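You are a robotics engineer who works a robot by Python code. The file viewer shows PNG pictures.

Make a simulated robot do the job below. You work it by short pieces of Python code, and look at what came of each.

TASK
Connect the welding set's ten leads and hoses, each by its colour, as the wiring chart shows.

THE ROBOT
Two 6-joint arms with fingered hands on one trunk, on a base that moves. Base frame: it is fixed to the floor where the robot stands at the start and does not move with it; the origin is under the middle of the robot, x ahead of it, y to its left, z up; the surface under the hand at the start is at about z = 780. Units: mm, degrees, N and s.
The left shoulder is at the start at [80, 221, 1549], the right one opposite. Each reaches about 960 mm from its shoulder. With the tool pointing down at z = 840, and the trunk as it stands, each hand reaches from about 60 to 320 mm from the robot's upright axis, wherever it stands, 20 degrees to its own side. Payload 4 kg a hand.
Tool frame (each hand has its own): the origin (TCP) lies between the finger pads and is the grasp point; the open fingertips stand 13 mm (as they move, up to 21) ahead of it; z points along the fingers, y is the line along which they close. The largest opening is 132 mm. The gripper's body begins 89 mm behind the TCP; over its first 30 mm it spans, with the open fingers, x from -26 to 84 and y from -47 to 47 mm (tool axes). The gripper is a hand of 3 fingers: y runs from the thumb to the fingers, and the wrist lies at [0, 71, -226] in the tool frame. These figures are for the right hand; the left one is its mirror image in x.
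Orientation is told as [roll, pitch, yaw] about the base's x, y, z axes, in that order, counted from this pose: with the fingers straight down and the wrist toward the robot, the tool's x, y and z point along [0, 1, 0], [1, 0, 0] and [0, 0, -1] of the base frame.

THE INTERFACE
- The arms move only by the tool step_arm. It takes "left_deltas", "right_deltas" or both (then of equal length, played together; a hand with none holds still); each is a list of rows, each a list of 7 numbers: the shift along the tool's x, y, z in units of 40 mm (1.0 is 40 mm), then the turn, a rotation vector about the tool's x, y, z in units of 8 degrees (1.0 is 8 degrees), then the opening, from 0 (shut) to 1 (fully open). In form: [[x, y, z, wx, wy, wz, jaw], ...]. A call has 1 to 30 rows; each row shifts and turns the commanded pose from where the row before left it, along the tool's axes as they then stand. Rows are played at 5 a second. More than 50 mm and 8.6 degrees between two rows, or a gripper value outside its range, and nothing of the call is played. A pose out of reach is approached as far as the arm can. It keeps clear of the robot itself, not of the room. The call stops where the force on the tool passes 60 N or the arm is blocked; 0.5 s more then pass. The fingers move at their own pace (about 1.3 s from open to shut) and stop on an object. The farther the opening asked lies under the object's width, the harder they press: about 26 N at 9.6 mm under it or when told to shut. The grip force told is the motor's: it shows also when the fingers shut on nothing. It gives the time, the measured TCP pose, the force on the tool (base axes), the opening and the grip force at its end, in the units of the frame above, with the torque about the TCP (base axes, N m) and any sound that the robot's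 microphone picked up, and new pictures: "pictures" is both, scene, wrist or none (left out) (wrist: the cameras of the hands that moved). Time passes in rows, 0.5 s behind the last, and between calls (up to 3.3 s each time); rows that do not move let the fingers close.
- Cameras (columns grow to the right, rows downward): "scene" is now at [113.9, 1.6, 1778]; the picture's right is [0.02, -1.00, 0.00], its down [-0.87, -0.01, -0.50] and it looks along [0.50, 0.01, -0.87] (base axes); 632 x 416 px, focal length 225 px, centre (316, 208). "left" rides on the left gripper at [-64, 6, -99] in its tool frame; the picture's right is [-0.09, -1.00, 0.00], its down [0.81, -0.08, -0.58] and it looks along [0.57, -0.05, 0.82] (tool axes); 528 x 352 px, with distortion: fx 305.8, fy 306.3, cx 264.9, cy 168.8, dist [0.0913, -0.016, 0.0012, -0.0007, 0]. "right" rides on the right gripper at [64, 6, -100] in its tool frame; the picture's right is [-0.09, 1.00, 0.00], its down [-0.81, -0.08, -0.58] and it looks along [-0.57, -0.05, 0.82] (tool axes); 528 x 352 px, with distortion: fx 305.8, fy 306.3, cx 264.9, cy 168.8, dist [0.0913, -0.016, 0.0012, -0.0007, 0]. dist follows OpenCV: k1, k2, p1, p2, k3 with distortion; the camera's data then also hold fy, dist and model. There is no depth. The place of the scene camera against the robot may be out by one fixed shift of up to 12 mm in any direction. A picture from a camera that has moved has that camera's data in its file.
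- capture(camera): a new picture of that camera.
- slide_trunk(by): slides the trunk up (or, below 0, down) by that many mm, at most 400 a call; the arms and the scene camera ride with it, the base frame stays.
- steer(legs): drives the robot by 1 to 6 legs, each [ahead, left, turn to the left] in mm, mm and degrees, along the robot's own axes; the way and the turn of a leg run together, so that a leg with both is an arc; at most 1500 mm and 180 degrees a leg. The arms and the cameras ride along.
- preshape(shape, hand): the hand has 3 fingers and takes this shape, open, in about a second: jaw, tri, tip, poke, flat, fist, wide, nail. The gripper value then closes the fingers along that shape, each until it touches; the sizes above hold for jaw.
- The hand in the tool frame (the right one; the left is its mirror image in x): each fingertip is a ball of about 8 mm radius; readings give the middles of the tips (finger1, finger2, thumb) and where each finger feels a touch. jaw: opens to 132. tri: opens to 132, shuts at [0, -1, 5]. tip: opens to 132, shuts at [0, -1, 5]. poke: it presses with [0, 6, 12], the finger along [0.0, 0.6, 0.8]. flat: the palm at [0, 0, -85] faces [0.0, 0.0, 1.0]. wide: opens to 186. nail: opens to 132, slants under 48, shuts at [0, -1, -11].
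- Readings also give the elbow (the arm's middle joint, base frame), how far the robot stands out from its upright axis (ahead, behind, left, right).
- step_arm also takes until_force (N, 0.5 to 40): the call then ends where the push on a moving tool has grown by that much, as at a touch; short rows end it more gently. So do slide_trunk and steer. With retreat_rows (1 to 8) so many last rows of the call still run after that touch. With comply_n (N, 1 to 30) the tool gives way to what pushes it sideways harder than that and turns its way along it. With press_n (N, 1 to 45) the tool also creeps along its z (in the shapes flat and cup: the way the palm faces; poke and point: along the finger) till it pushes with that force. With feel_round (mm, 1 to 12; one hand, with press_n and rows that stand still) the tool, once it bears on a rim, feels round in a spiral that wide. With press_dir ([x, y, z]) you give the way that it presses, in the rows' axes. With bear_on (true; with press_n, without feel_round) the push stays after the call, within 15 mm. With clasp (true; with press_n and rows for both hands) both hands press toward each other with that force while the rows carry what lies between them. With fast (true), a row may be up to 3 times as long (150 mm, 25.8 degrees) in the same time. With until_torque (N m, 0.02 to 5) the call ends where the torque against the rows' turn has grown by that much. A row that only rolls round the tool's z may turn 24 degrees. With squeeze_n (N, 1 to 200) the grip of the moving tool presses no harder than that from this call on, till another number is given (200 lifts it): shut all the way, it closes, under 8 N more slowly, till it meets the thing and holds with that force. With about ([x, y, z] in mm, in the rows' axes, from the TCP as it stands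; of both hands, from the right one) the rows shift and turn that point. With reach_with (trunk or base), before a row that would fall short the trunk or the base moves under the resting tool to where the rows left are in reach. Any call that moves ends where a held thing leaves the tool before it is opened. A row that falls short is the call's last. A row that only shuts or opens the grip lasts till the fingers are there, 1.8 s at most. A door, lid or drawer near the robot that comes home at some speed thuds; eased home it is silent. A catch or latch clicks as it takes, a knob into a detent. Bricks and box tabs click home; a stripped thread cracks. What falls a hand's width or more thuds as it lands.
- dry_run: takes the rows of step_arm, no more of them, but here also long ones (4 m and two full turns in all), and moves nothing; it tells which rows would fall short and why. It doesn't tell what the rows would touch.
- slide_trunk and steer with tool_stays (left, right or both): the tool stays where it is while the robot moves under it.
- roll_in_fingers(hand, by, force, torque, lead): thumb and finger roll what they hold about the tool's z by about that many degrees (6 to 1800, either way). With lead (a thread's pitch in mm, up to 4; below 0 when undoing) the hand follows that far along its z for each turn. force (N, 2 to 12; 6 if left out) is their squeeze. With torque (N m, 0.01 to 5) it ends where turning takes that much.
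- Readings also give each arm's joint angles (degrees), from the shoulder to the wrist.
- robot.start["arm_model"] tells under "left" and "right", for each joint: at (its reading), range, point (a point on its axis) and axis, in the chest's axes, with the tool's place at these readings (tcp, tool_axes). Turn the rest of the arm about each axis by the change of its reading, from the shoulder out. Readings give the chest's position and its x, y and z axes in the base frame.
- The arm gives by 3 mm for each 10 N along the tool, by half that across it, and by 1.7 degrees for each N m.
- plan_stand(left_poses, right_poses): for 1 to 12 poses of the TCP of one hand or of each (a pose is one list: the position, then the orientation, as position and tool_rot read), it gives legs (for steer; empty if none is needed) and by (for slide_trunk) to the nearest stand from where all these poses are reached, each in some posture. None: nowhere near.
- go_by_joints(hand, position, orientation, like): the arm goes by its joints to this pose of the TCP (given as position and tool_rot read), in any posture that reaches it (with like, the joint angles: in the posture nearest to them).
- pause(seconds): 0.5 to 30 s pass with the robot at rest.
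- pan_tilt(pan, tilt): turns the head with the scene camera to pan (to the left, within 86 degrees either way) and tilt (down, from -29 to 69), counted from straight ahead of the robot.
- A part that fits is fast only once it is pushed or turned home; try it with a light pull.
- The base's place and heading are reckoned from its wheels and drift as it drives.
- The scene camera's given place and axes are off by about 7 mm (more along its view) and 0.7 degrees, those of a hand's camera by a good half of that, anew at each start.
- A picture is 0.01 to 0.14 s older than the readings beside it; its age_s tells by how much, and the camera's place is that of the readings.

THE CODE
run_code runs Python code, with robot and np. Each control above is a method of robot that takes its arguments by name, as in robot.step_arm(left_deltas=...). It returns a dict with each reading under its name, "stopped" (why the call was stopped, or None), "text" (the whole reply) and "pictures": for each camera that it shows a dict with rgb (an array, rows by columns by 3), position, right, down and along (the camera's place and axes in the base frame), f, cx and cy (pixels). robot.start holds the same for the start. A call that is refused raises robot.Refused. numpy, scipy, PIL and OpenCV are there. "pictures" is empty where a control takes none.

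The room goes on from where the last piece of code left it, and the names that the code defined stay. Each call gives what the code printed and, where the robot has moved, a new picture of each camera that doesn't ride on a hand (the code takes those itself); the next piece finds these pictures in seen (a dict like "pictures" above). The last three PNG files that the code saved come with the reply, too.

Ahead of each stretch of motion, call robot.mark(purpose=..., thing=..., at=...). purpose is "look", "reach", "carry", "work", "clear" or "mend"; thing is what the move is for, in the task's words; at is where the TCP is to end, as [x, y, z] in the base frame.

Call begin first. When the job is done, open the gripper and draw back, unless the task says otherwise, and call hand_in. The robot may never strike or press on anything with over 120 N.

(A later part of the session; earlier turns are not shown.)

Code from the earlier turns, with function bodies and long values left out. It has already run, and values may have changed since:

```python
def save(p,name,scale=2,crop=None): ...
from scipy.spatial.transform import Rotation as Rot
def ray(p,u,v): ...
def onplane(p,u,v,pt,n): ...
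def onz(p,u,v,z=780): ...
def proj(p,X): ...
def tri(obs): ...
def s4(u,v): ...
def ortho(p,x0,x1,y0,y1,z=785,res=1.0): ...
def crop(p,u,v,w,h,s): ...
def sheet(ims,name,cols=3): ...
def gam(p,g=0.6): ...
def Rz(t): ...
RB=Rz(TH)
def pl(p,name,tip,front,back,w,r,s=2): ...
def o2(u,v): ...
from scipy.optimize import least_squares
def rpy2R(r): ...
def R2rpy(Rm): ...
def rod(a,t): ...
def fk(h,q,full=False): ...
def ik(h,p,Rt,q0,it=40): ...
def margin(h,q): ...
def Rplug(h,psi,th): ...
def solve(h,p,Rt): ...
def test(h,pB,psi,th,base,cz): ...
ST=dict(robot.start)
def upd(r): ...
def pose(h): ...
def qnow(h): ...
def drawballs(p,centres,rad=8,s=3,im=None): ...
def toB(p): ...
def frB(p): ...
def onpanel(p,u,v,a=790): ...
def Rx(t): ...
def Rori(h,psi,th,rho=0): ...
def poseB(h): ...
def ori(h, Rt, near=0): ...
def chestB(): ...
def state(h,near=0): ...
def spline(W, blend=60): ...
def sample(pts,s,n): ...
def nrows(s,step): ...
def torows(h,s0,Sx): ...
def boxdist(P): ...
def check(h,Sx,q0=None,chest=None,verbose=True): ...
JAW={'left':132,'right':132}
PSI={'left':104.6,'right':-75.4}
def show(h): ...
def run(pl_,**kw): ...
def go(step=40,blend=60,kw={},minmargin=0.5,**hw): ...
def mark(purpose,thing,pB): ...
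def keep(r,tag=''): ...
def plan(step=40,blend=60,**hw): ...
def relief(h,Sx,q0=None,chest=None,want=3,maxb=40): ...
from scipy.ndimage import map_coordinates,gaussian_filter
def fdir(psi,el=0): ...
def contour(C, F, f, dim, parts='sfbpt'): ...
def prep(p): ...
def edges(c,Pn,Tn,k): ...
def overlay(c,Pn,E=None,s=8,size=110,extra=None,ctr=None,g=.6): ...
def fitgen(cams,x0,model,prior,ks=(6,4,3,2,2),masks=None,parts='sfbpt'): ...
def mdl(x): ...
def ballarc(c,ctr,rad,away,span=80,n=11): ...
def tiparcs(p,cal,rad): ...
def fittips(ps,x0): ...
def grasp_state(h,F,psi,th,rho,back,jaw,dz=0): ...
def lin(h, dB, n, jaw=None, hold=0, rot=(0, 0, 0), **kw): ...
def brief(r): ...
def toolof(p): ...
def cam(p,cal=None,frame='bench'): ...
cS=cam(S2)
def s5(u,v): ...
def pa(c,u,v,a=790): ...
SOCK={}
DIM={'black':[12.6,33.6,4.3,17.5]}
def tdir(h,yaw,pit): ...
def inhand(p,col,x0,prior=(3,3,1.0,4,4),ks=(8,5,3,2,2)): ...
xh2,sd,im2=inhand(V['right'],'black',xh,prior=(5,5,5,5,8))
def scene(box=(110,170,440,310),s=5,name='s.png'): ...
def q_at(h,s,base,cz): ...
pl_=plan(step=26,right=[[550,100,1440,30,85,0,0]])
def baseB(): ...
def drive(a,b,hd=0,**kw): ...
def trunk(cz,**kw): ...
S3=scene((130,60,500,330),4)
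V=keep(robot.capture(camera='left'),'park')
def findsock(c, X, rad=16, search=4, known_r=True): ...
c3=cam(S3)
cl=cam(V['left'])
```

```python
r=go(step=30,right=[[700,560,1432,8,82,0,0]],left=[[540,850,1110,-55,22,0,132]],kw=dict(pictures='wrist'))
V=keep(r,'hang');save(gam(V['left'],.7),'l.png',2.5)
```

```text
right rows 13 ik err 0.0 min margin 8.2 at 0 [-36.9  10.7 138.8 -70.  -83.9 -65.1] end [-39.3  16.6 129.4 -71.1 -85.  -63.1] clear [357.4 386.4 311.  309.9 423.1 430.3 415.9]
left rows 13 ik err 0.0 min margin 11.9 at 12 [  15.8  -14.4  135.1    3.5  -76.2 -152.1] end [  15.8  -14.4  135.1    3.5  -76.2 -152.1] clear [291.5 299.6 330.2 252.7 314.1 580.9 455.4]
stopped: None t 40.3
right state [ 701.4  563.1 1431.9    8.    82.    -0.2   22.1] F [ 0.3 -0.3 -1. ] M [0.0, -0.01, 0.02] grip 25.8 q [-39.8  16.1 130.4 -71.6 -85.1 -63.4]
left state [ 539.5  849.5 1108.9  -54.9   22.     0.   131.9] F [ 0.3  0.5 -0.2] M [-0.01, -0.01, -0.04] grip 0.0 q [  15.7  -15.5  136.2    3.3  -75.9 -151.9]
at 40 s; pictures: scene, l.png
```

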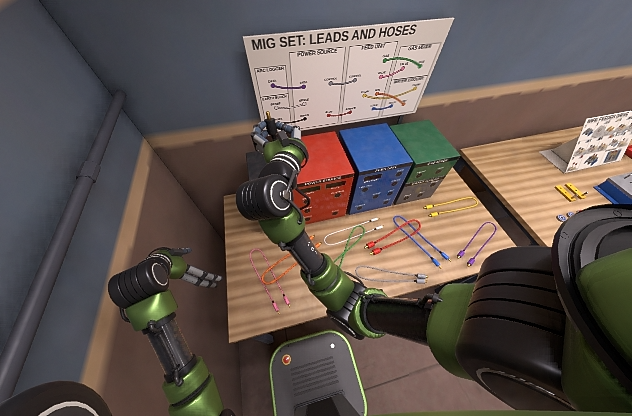

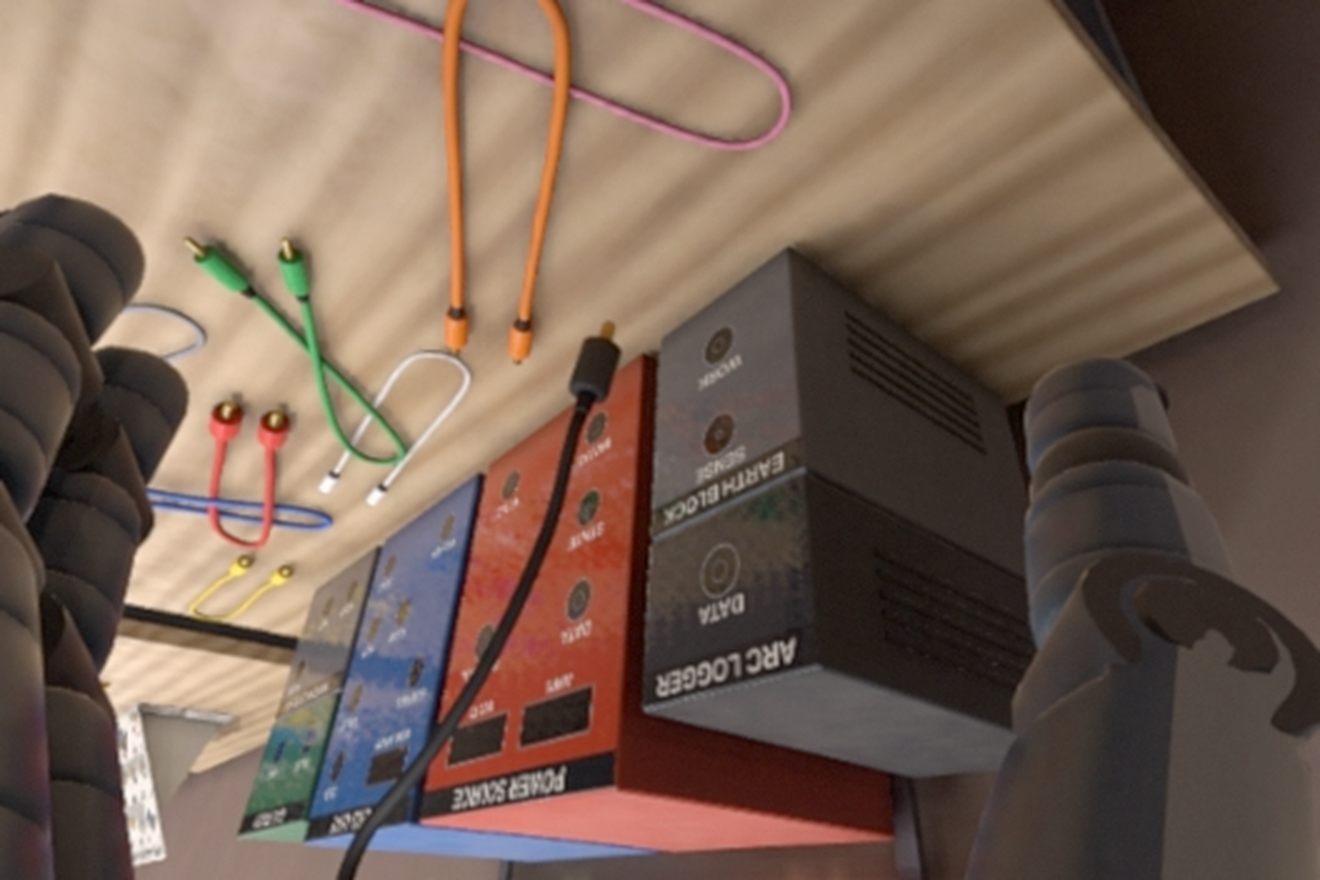

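```python
cl=cam(V['left'])
o,d=ray(cl,595/2.5-.5,370/2.5-.5);
for w in (16.5,17.5): print(o+d*(25.2*306/w)/(d@cl['along']))
pl_=plan(step=30,right=[[690,545,1340,6,72,0,0],[610,490,1170,3,45,0,0],[650,470,1040,0,24,0,0]]);check('right',pl_['right'][0]);
```

```text
[685.8 610.5 896.2]
[674.3 628.8 912.2]
right rows 17 ik err 0.0 min margin 13.2 at 13 [ -28.6    0.9  113.8  -50.9 -101.8  -67.7] end [ -24.7    5.3  102.1  -46.7 -101.3  -68.8] clear [156.8 180.2 216.2 120.  211.1 432.3 352.2]
at 40 s; pictures: none, as the robot has not moved
```

```python
r=go(step=28,right=[[752,545,1335,4,78,0,0],[660,520,1180,-8,48,0,0],[670,495,1045,-8,24,0,0]],kw=dict(pictures='both'))
V=keep(r,'descend');V.update(keep(robot.capture(camera='left'),'descend'))
save(gam(V['left'],.7),'l.png',2);save(gam(V['right'],.7),'r.png',2)
```

```text
right rows 17 ik err 0.0 min margin 5.9 at 12 [ -33.5    8.8  107.6  -57.5 -109.1  -58.2] end [ -27.4   12.    94.4  -47.8 -108.1  -60.9] clear [137.7 159.  194.4 100.  191.9 430.9 321.9]
stopped: None t 48.2
right state [ 670.8  493.  1044.8   -8.1   24.2    0.2   21.7] F [-0.1 -0.4 -1.1] M [-0.01, -0.07, 0.0] grip 26.1 q [ -27.6   11.2   95.7  -47.9 -108.4  -60.8]
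at 48 s; pictures: scene, l.png, r.png
```

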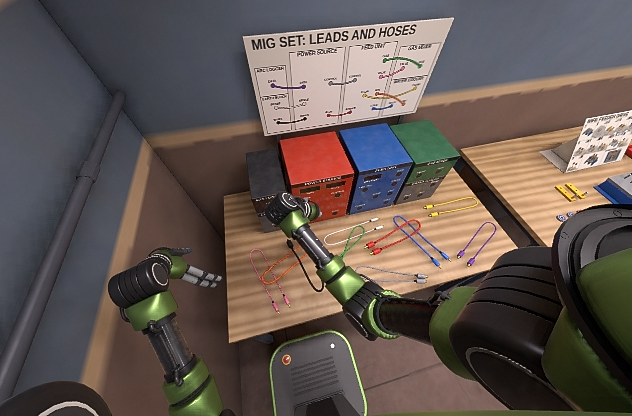

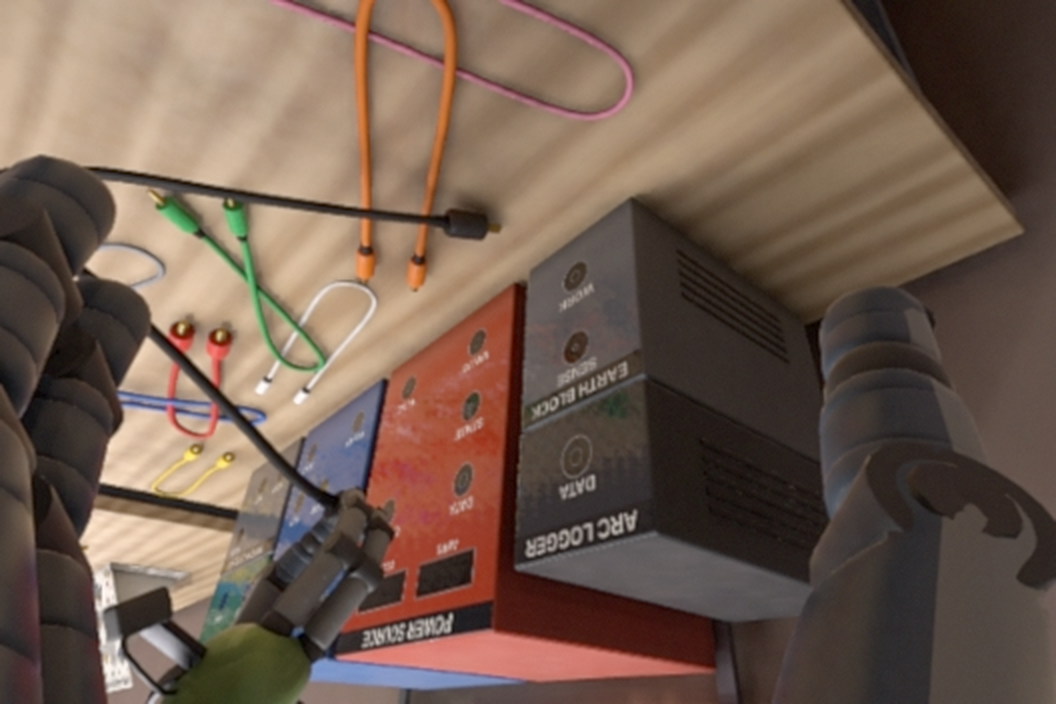

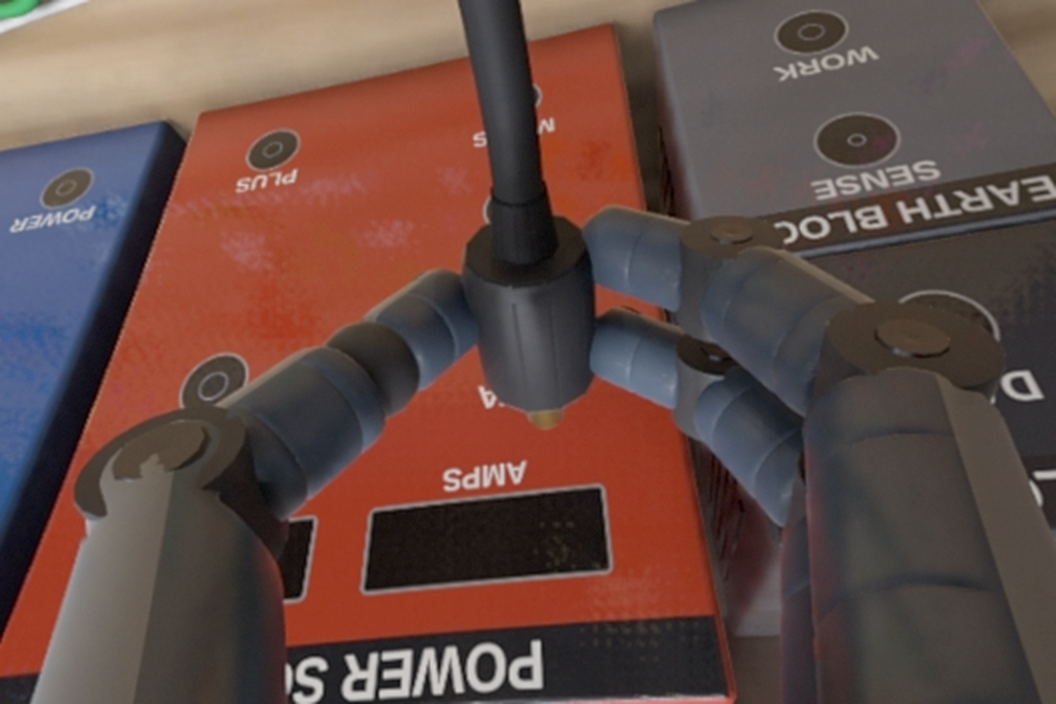

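```python
def ridge(c,Pn,Tn,k):
    g=prep(c).min(-1);uv=proj(c,Pn);t=proj(c,Pn+0.5*Tn)-uv;t/=np.linalg.norm(t,axis=1)[:,None];n=np.stack([-t[:,1],t[:,0]],1)
    s=np.arange(-k-2,k+2.01,0.2);X=uv[:,None,:]+s[None,:,None]*n[:,None,:]
    val=map_coordinates(g,[X[...,1],X[...,0]],order=3,mode='nearest')
    gr=val[:,10:-10]-np.maximum(val[:,:-20],val[:,20:])*.5-0.25*(val[:,:-20]+val[:,20:]);ss=s[10:-10]
    j=(gr*np.exp(-0.25*(ss/k)**2)).argmax(1);w=gr[np.arange(len(j)),j]
    ins=(uv[:,0]>3)&(uv[:,0]<c['rgb'].shape[1]-4)&(uv[:,1]>3)&(uv[:,1]<c['rgb'].shape[0]-4)
    return uv+ss[j][:,None]*n,n,np.clip((w-0.008)/0.025,0,1)*ins
TT=np.linspace(0,2*np.pi,48,endpoint=False)
def circ(X,r): return X+np.stack([0*TT,r*np.cos(TT),r*np.sin(TT)],1),np.stack([0*TT,-np.sin(TT),np.cos(TT)],1)
def fitsock(c,X,r=16.5,rsd=2,ks=(4,3,2,1.5),coarse=12):
    X=np.array(X,float)
    if coarse:
        g=prep(c).min(-1);best=None
        A=proj(c,circ(X,r)[0]);Bi=proj(c,circ(X,r*.82)[0]);Bo=proj(c,circ(X,r*1.15)[0])
        D=np.array([(du,dv) for du in np.arange(-coarse,coarse+.1,.5) for dv in np.arange(-coarse,coarse+.1,.5)])
        f=lambda U:map_coordinates(g,[U[None,:,1]+D[:,1:],U[None,:,0]+D[:,:1]],order=1,mode='nearest')
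        sc=np.clip(f(A)-np.maximum(f(Bi),f(Bo)),-.03,.06).mean(1)
        X=pa(c,*(proj(c,X)[0]+D[sc.argmax()]),X[0])
    x=np.r_[X[1:],r]
    for k in ks:
        E,n,w=ridge(c,*circ(np.r_[X[0],x[:2]],x[2]),k)
        def res(x):
            e=((proj(c,circ(np.r_[X[0],x[:2]],x[2])[0])-E)*n).sum(1)*w;sc=max(.3,k/5)
            return np.r_[np.sign(e)*sc*np.sqrt(np.log1p((e/sc)**2))/.3,(x[2]-r)/rsd,(x[:2]-X[1:])/20]
        x=least_squares(res,x).x
    Xn=np.r_[X[0],x[:2]];e=((proj(c,circ(Xn,x[2])[0])-E)*n).sum(1);good=(w>.3)&(np.abs(e)<.7)
    return Xn,x[2],good.mean(),(E[good],n[good],TT[good])
r=trunk(1380)
xh,sd,im=inhand(V['right'],'black',xh2,prior=(5,5,5,5,8));print(xh,sd)
def insert_state(h,xh,S,gap,rho=0,col=None,yaw=0,pit=0):
    # tool state that puts the plug on the socket's axis, its face 'gap' mm before the panel
    f=tdir(h,xh[3],xh[4]);Rt=Rori(h,0,xh[4],rho);v=Rt@f;w=fdir(yaw,pit);ax=np.cross(v,w)
    Rt=Rot.from_rotvec(ax).as_matrix()@Rt
    return np.r_[np.array(S)-[gap,0,0]-Rt@xh[:3],ori(h,Rt),0]
cr=cam(V['right'])
for n,uv in dict(PLUS=(273,149),WORK=(811,32),eSENSE=(857,139),POWER=(66,188),pCONTROL=(214,384)).items():
    print(n,fitsock(cr,pa(cr,uv[0]/2,uv[1]/2),coarse=3)[:3])
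```

```text
stopped: None t 50.7
chest [258.6, 543.2, 1380.4]
[-18.6   0.8   7.    0.2   7.7] [0.5 0.1 0.6 0.2 0.4]
PLUS (array([790. , 321.8, 822.6]), np.float64(16.135175985392102), np.float64(0.9791666666666666))
WORK (array([790. , 618.8, 825.6]), np.float64(15.988896526651294), np.float64(1.0))
eSENSE (array([790. , 619. , 901.4]), np.float64(15.99856846273382), np.float64(1.0))
POWER (array([790. , 187.1, 821.2]), np.float64(16.162848784625346), np.float64(1.0))
pCONTROL (array([790. , 320.7, 975.8]), np.float64(16.141224218686286), np.float64(0.6875))
at 51 s; pictures: scene
```

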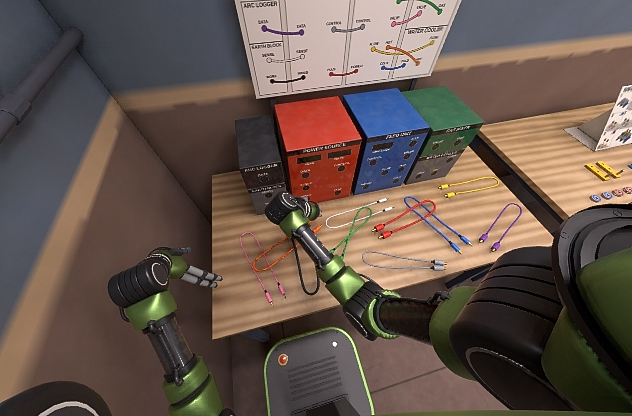

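```python
s=insert_state('right',[-18.3,1,7,0,11],[790,467,824],45,rho=0);print(s)
mark('carry','black lead',[772,467,830])
r=go(step=25,right=[s],kw=dict(pictures='wrist'))
V=keep(r,'pre MINUS');V.update(keep(robot.capture(camera='left'),'pre MINUS'))
print(ST['stands out'],baseB(),ST['right_fingertips'],ST.get('right_touch'))
cr=cam(V['right'])
xh,sd,im=inhand(V['right'],'black',xh,prior=(5,5,5,5,8));print(xh,sd)
X,rr,gd,ob=fitsock(cr,[790,467,824],16);print(X,rr,gd)
sheet([im,overlay(cr,circ(X,rr)[0],ob[0],s=4,size=200)],'z.png',2)
save(gam(V['left'],.7),'l.png',2);save(gam(V['right'],.7),'r.png',2)
```

```text
[725.7 466.  827.4   0.   11.    0.    0. ]
right rows 6 ik err 0.0 min margin 7.3 at 0 [ -26.8   12.2   94.   -47.2 -107.7  -61.7] end [-18.8  22.5  73.7 -41.5 -98.6 -72.9] clear [ 52.2  55.8 122.2  44.3  52.6 363.4 225.4]
stopped: None t 52.3
right state [725.1 466.  825.4   0.2  10.7  -0.1  21.6] F [-0.1 -0.5 -0.4] M [0.03, -0.0, -0.01] grip 26.2 q [-19.   21.9  74.6 -41.8 -98.9 -73.2]
[638.0, 290.0, 368.0, 311.0] [109.3 592.1  -0.2] [[12.1, 17.7, 3.9], [-12.2, 17.6, 3.8], [-0.2, -17.7, 3.4]] [[10.7, 12.5, 4.3], [-12.2, 13.0, 4.4], [-0.1, -12.6, 3.0]]
[-18.    0.8   7.4  -0.1   9.3] [0.6 0.1 0.6 0.2 0.4]
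[790.  466.4 826.1] 16.18939565870186 1.0
at 52 s; pictures: scene, z.png, l.png, r.png
```

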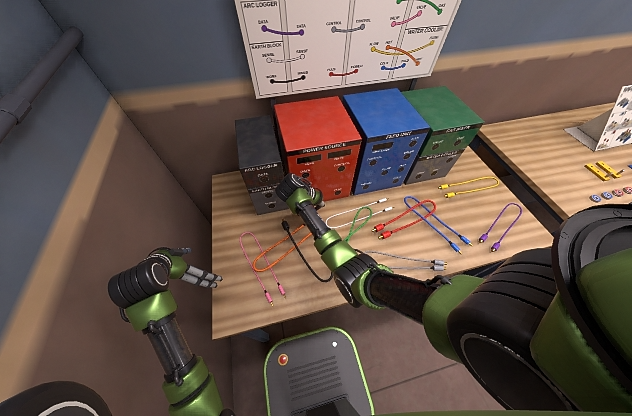

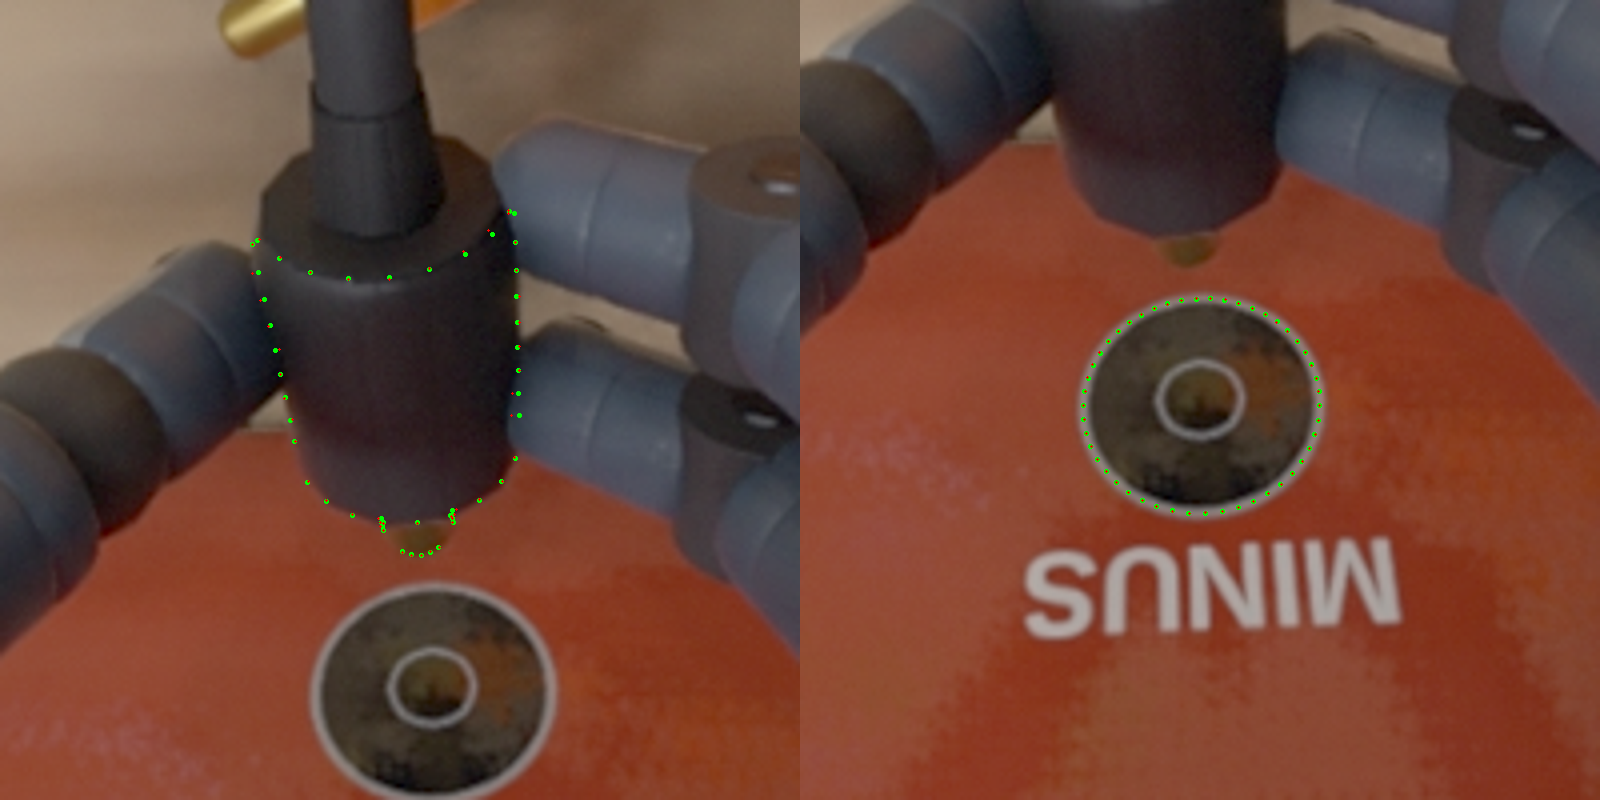

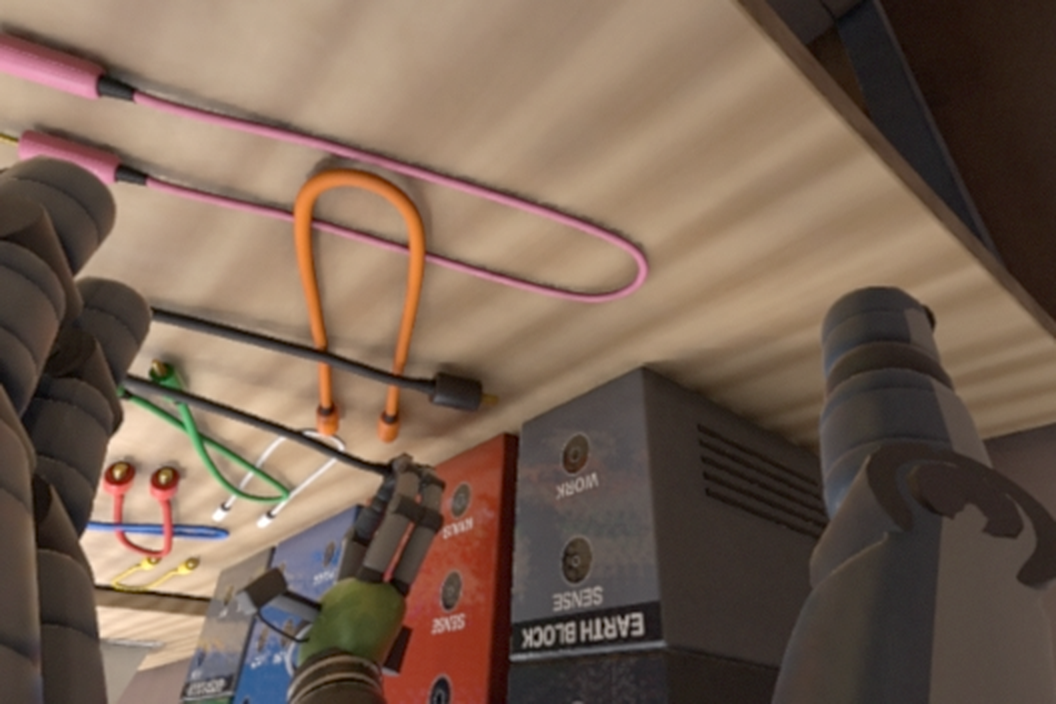

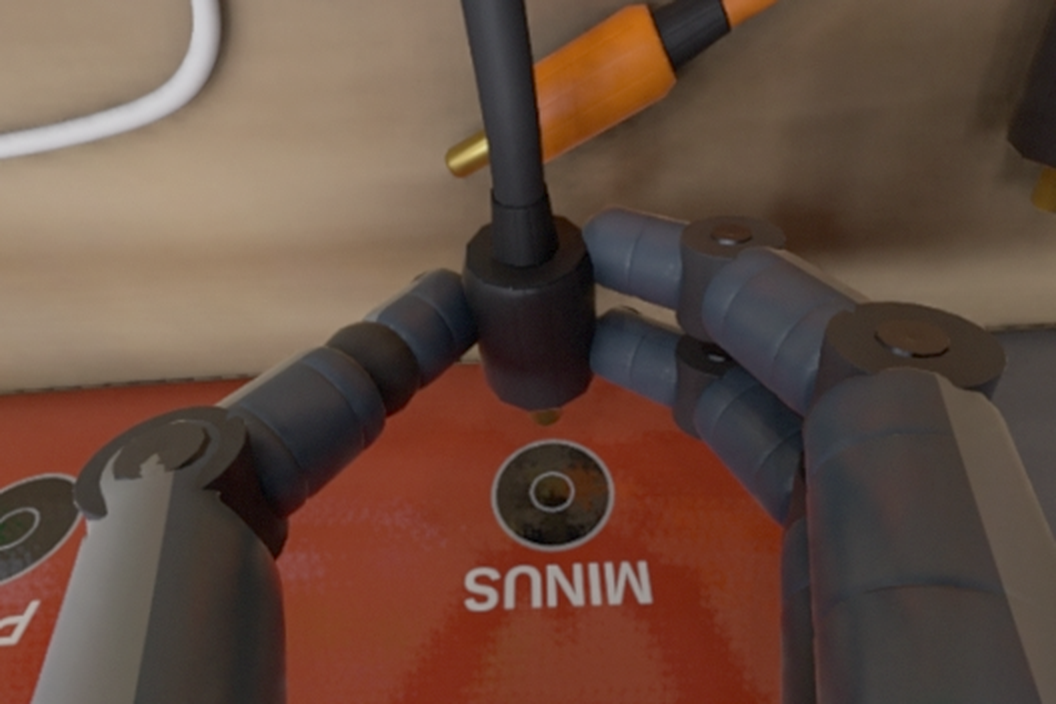

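```python
Sx=pa(cr,*proj(cr,X)[0],787.5);print(Sx)
xe=xh.copy();xe[4]=10.5;xe[2]=7.5
s=insert_state('right',xe,Sx,24,rho=0);print(s)
r=go(step=15,right=[s],kw=dict(pictures='wrist'))
V=keep(r,'near MINUS');print(ST['stands out'],baseB())
def look_sock(p,col,xh,S,show_=True):
    h=p['hand'];c=cam(p)
    xh,sd,im=inhand(p,col,xh,prior=(3,3,3,4,5),ks=(5,3,2,2))
    X,rr,gd,ob=fitsock(c,S,16,coarse=8)
    tp,Rt=p['_t'];tp,Rt=toB(tp),RB.T@Rt;f=Rt@tdir(h,xh[3],xh[4]);F=tp+Rt@xh[:3];tip=F+f*DIM[col][3]
    print('inhand',xh,'| socket',X,'r',round(rr,2),'good',round(gd,2),'| tip',tip,'dir',np.degrees(np.arcsin(f[1:])),'| miss',X-tip)
    sheet([im,overlay(c,circ(X,rr)[0],ob[0],s=4,size=200)],'z.png',2)
    return xh,X,rr,tip
xh,X,rr,tip=look_sock(V['right'],'black',xh,Sx)
```

```text
[787.5 466.5 827.6]
[744.4 465.7 831.7   0.1  10.5   0.    0. ]
right rows 3 ik err 0.0 min margin 16.7 at 0 [-18.6  23.3  72.4 -41.5 -98.3 -73.1] end [-18.1  25.9  69.2 -41.3 -97.6 -73.1] clear [ 32.5  35.7 102.7  25.6  32.1 344.2 205.5]
stopped: None t 53.4
right state [744.5 466.  833.3   0.2  10.8  -0.2  21.6] F [-0.   0.4 -0.7] M [0.05, -0.04, 0.03] grip 26.2 q [-18.3  25.2  70.8 -41.7 -98.  -73.3]
[658.0, 290.0, 367.0, 311.0] [109.3 592.   -0.2]
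inhand [-18.6   0.9   7.8   0.    8.8] | socket [787.5 466.8 827.2] r 16.01 good 0.75 | tip [781.3 466.6 829.4] dir [0.2 2.1] | miss [ 6.2  0.1 -2.2]
at 53 s; pictures: scene, z.png
```

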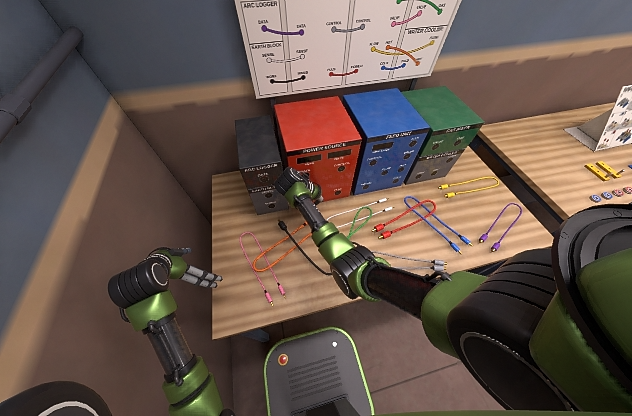

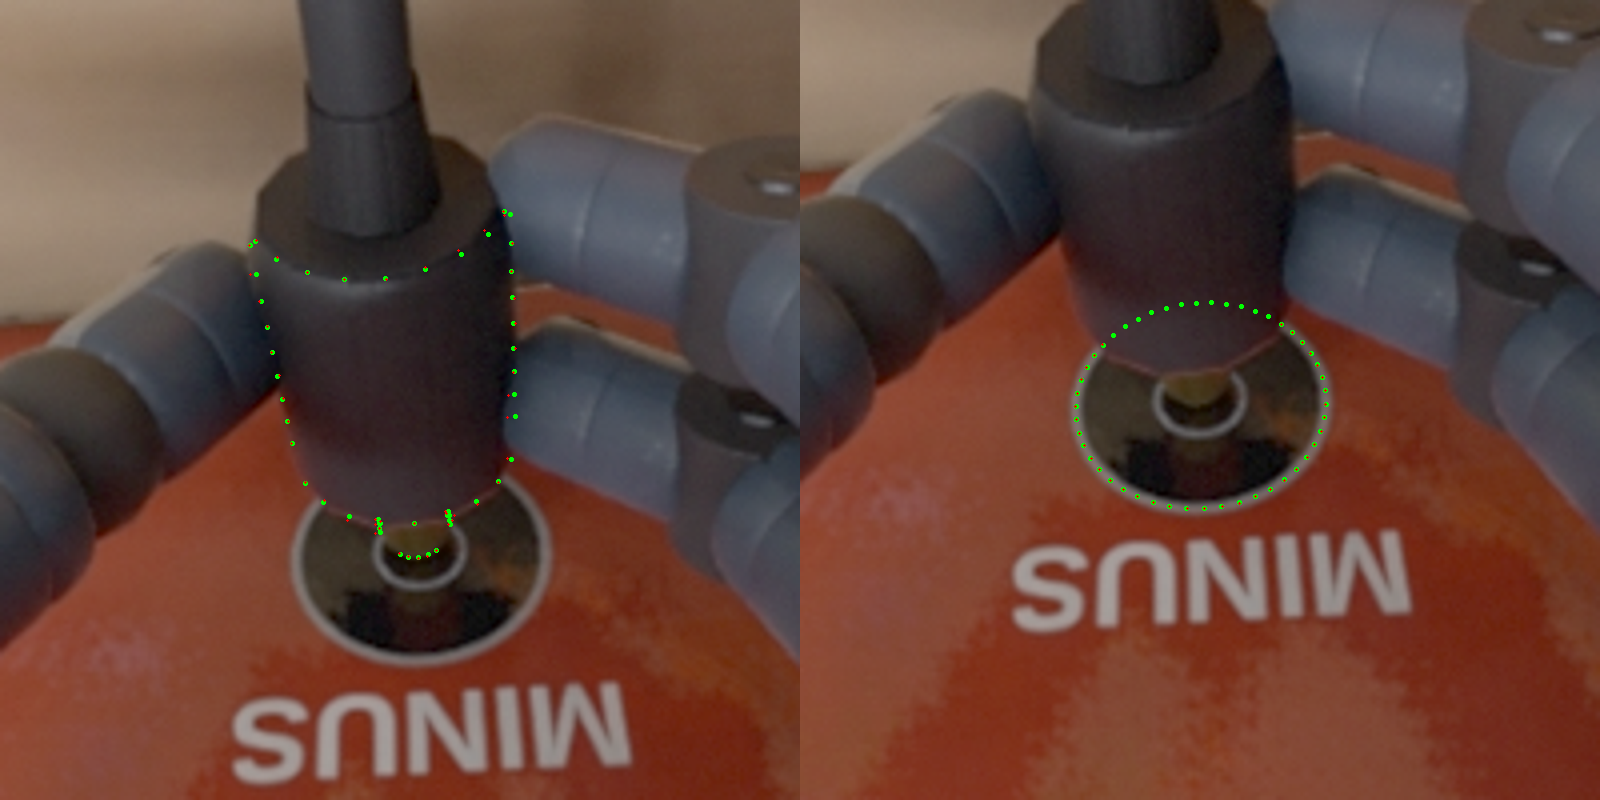

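```python
def rowsB(h,steps,jaw=None):
    p,Rt=poseB(h);j=float(np.clip((JAW[h] if jaw is None else jaw)/132,0,1))
    return [[*map(float,Rt.T@np.array(d,float)/40),0.,0.,0.,j] for d in steps]
def stepB(h,steps,jaw=None,**kw):
    r=upd(robot.step_arm(**{h+'_deltas':rowsB(h,steps,jaw)},**kw))
    if jaw is not None: JAW[h]=jaw
    brief(r);show(h);print('   touch',ST.get(h+'_touch') if h+'_touch' in r else None);return r
mark('work','black lead',[768,466,831])
r=stepB('right',[[1.5,0.1,-1],[1.5,0,-1]]+[[1.5,0,0]]*16,until_force=8,pictures='wrist')
V=keep(r,'push MINUS')
xh,X,rr,tip=look_sock(V['right'],'black',xh,Sx)
```

```text
stopped: stopped in row 6 (right hand): the force on the tool changed by as much as was asked; the commanded pose now lies on the row's line, as far along as the tool got t 55.1
   stopped in row 6 (right hand): the force on the tool changed by as much as was asked; the commanded pose now lies on the row's line, as far along as the tool got
right state [746.7 466.1 830.2   0.2  10.5  -0.4  21.6] F [-2.1  0.3  0.4] M [0.01, -0.02, -0.01] grip 26.3 q [-18.2  25.8  69.3 -41.7 -97.5 -73.1]
   touch [[11.2, 12.8, 4.3], [-12.2, 12.0, 3.8], [-0.1, -12.2, 3.9]]
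inhand [-18.6   0.9   7.6  -0.    8. ] | socket [787.5 467.8 827.7] r 16.0 good 0.75 | tip [783.4 467.2 827.1] dir [0.2 2.5] | miss [4.1 0.6 0.6]
at 55 s; pictures: scene, z.png
```

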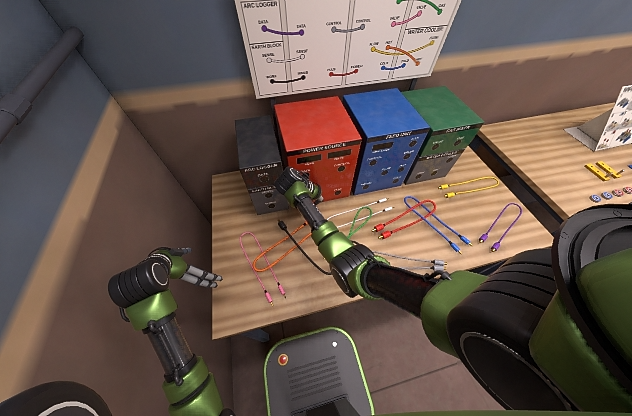

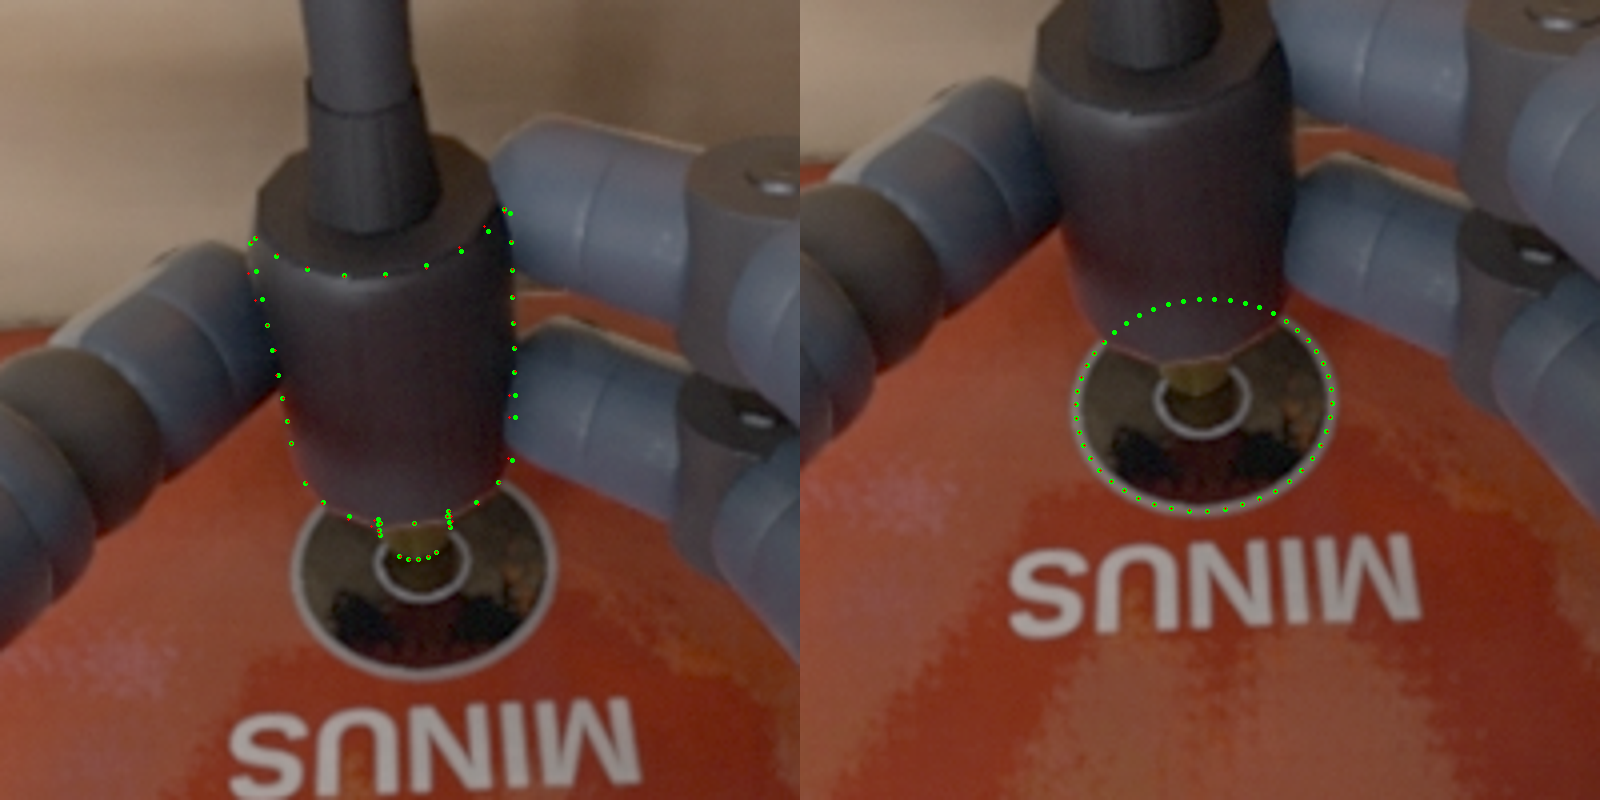

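```python
r=stepB('right',[[-1.2,0.2,1.2],[0,0.3,1.5]]+[[1.2,0,0]]*20,until_force=8,pictures='wrist')
V=keep(r,'push MINUS')
xh,X,rr,tip=look_sock(V['right'],'black',xh,Sx)
```

```text
stopped: stopped in row 8 (right hand): the force on the tool changed by as much as was asked; the commanded pose now lies on the row's line, as far along as the tool got t 57.2
   stopped in row 8 (right hand): the force on the tool changed by as much as was asked; the commanded pose now lies on the row's line, as far along as the tool got
right state [747.1 464.8 833.1   0.3  10.1  -0.3  21.6] F [-4.4  0.6 -0.3] M [0.02, -0.03, 0.06] grip 26.6 q [-18.2  26.1  69.3 -41.7 -98.  -73.7]
   touch [[10.8, 13.3, 4.0], [-12.0, 12.8, 3.7], [0.0, -12.0, 4.1]]
inhand [-20.7   1.    7.8   0.2   4.7] | socket [787.5 466.7 827.7] r 15.99 good 0.73 | tip [785.6 466.9 830.6] dir [0.5 5.4] | miss [ 1.9 -0.2 -2.9]
at 57 s; pictures: scene, z.png
```

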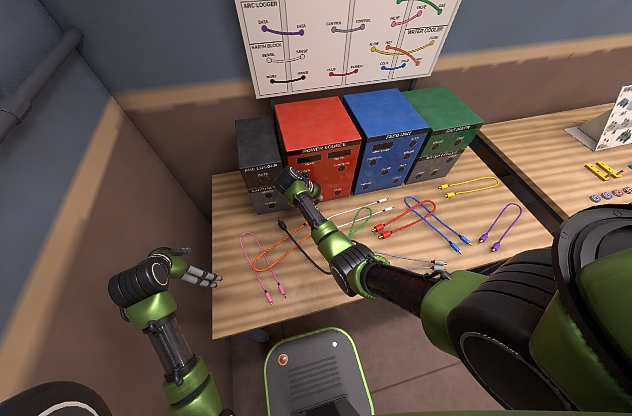

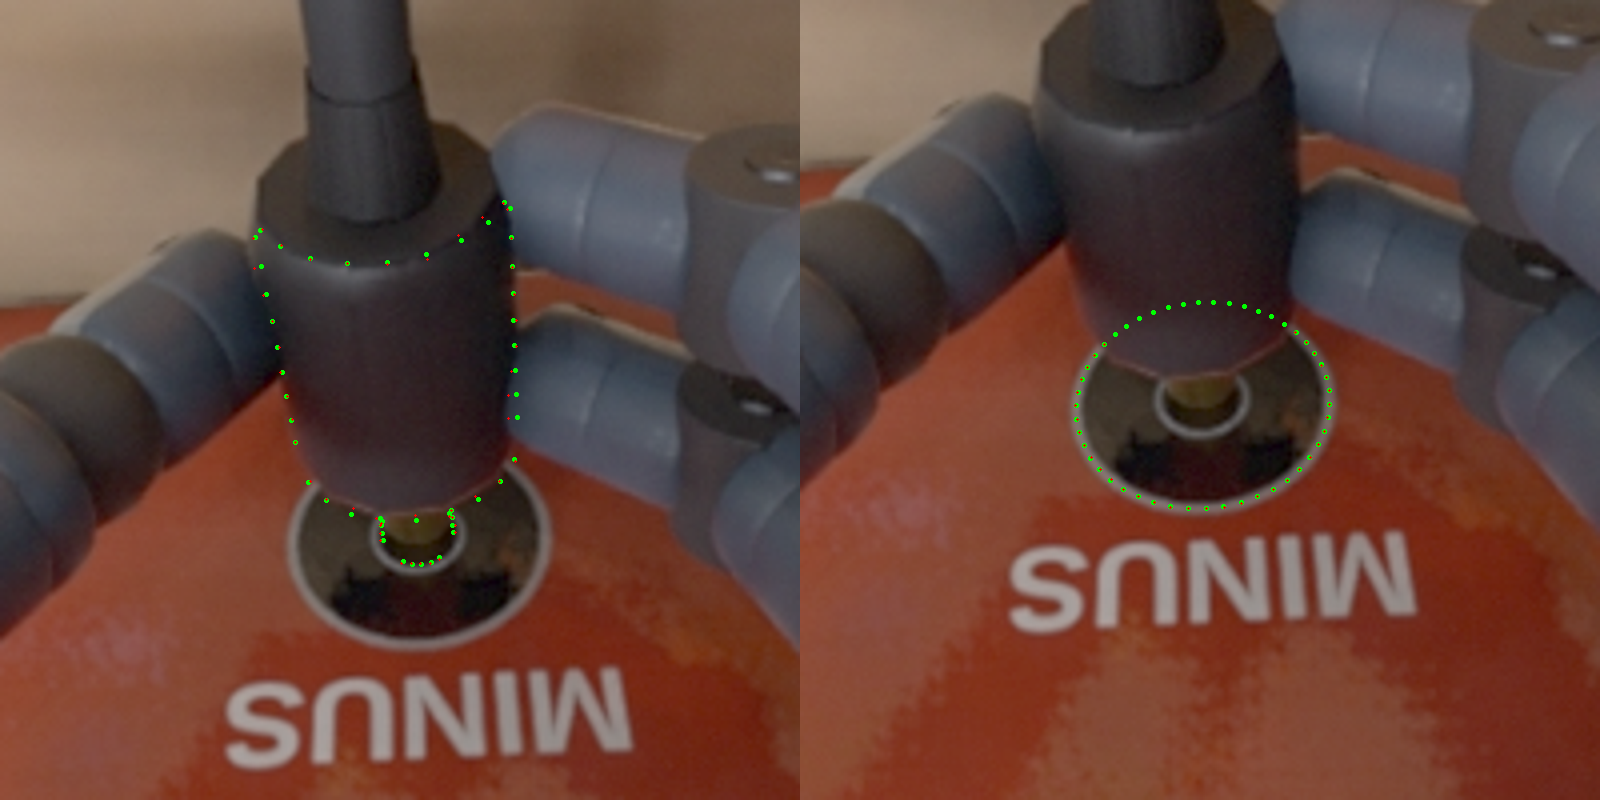

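```python
Vl=keep(robot.capture(camera='left'),'push MINUS')['left']
cl=cam(Vl);u=proj(cl,[780,466,828])[0];print(u)
cr=cam(V['right']);u2=proj(cr,X)[0]
sheet([crop(gam(Vl,.6),*u,60,60,14),crop(gam(V['right'],.5),*u2,60,60,14)],'z.png',2)
print(ST['stands out'],baseB())
```

```text
[228.1 248.5]
[660.0, 290.0, 368.0, 311.0] [109.3 592.   -0.2]
at 57 s; pictures: z.png
```

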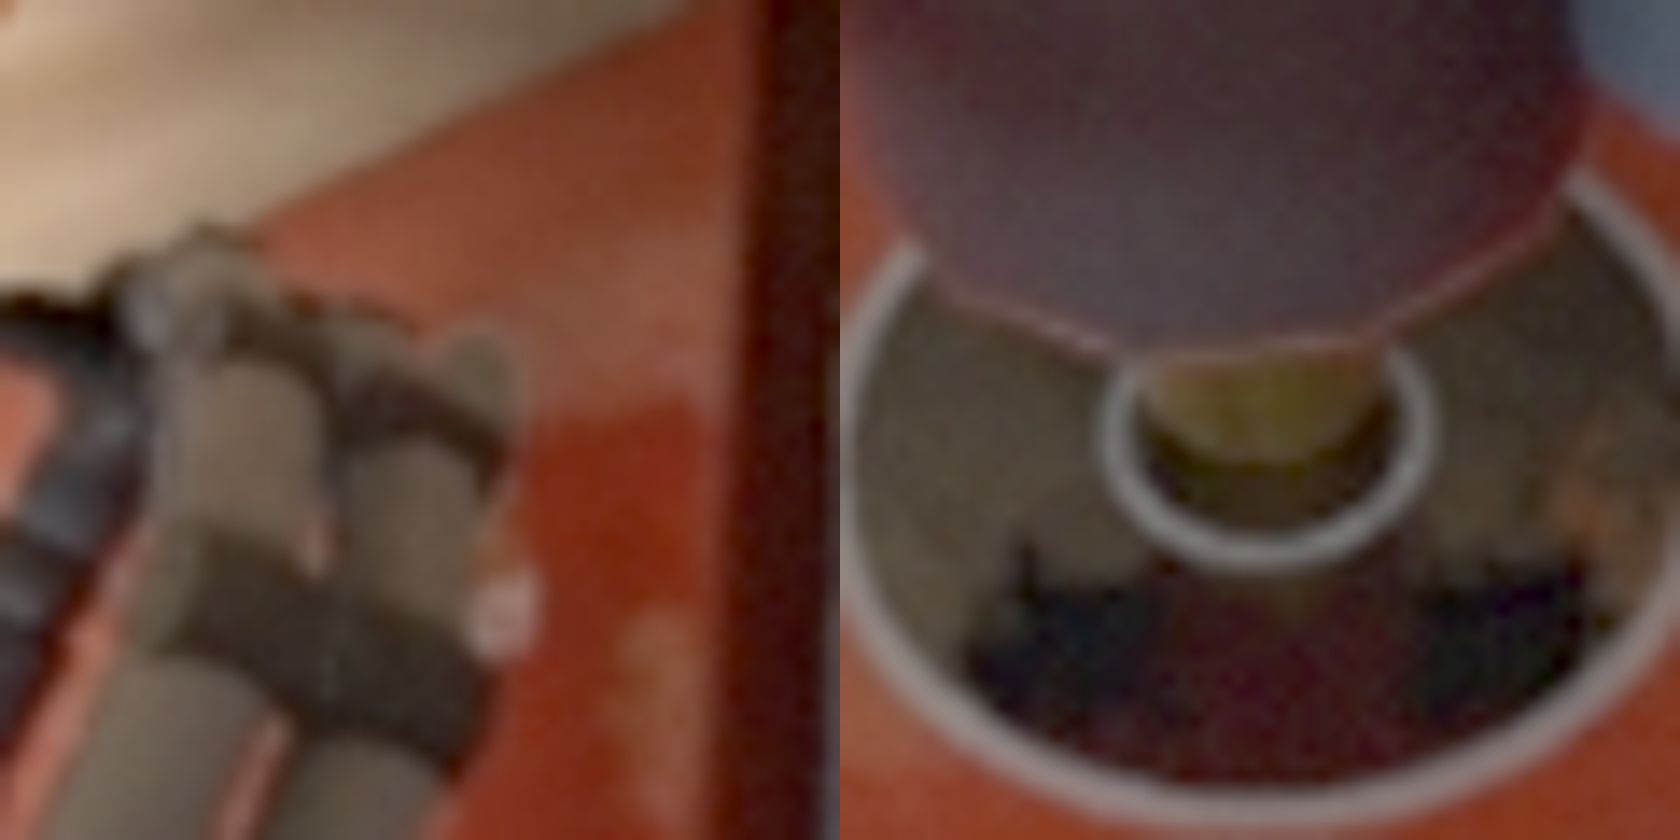

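```python
def feel(h,width=4,press=15,n=3,**kw):
    p,Rt=poseB(h);d=Rt.T@[1.,0,0]
    r=upd(robot.step_arm(**{h+'_deltas':[[0,0,0,0,0,0,0.]]*n},press_n=press,press_dir=[float(x) for x in d],feel_round=width,**kw))
    brief(r);show(h);print('   touch',ST.get(h+'_touch'));return r
r=feel('right',4,15,pictures='wrist')
V=keep(r,'feel MINUS')
cr=cam(V['right']);X,rr,gd,ob=fitsock(cr,Sx,16,coarse=8);print(X,rr,gd)
overlay(cr,circ(X,rr)[0],ob[0],s=6,size=200,ctr=(268,175)).save('z.png')
```

```text
stopped: stopped in row 3 (right hand): it sank and bears again, or is held from two sides; the commanded pose is now the measured one t 61.8
   the right tool went since the first touch: [13.2, -3.3, 1.4]
   stopped in row 3 (right hand): it sank and bears again, or is held from two sides; the commanded pose is now the measured one
right state [760.7 467.3 834.2  -0.1  10.1  -0.2  21.6] F [-7.5 -1.3  2. ] M [0.01, -0.08, -0.01] grip 25.8 q [-17.7  28.7  65.4 -41.3 -97.  -72.8]
   touch [[11.1, 13.0, 4.4], [-12.4, 12.9, 4.0], [0.2, -13.0, 4.4]]
[787.5 467.5 826.2] 16.115355274005474 0.5625
at 62 s; pictures: scene, z.png
```

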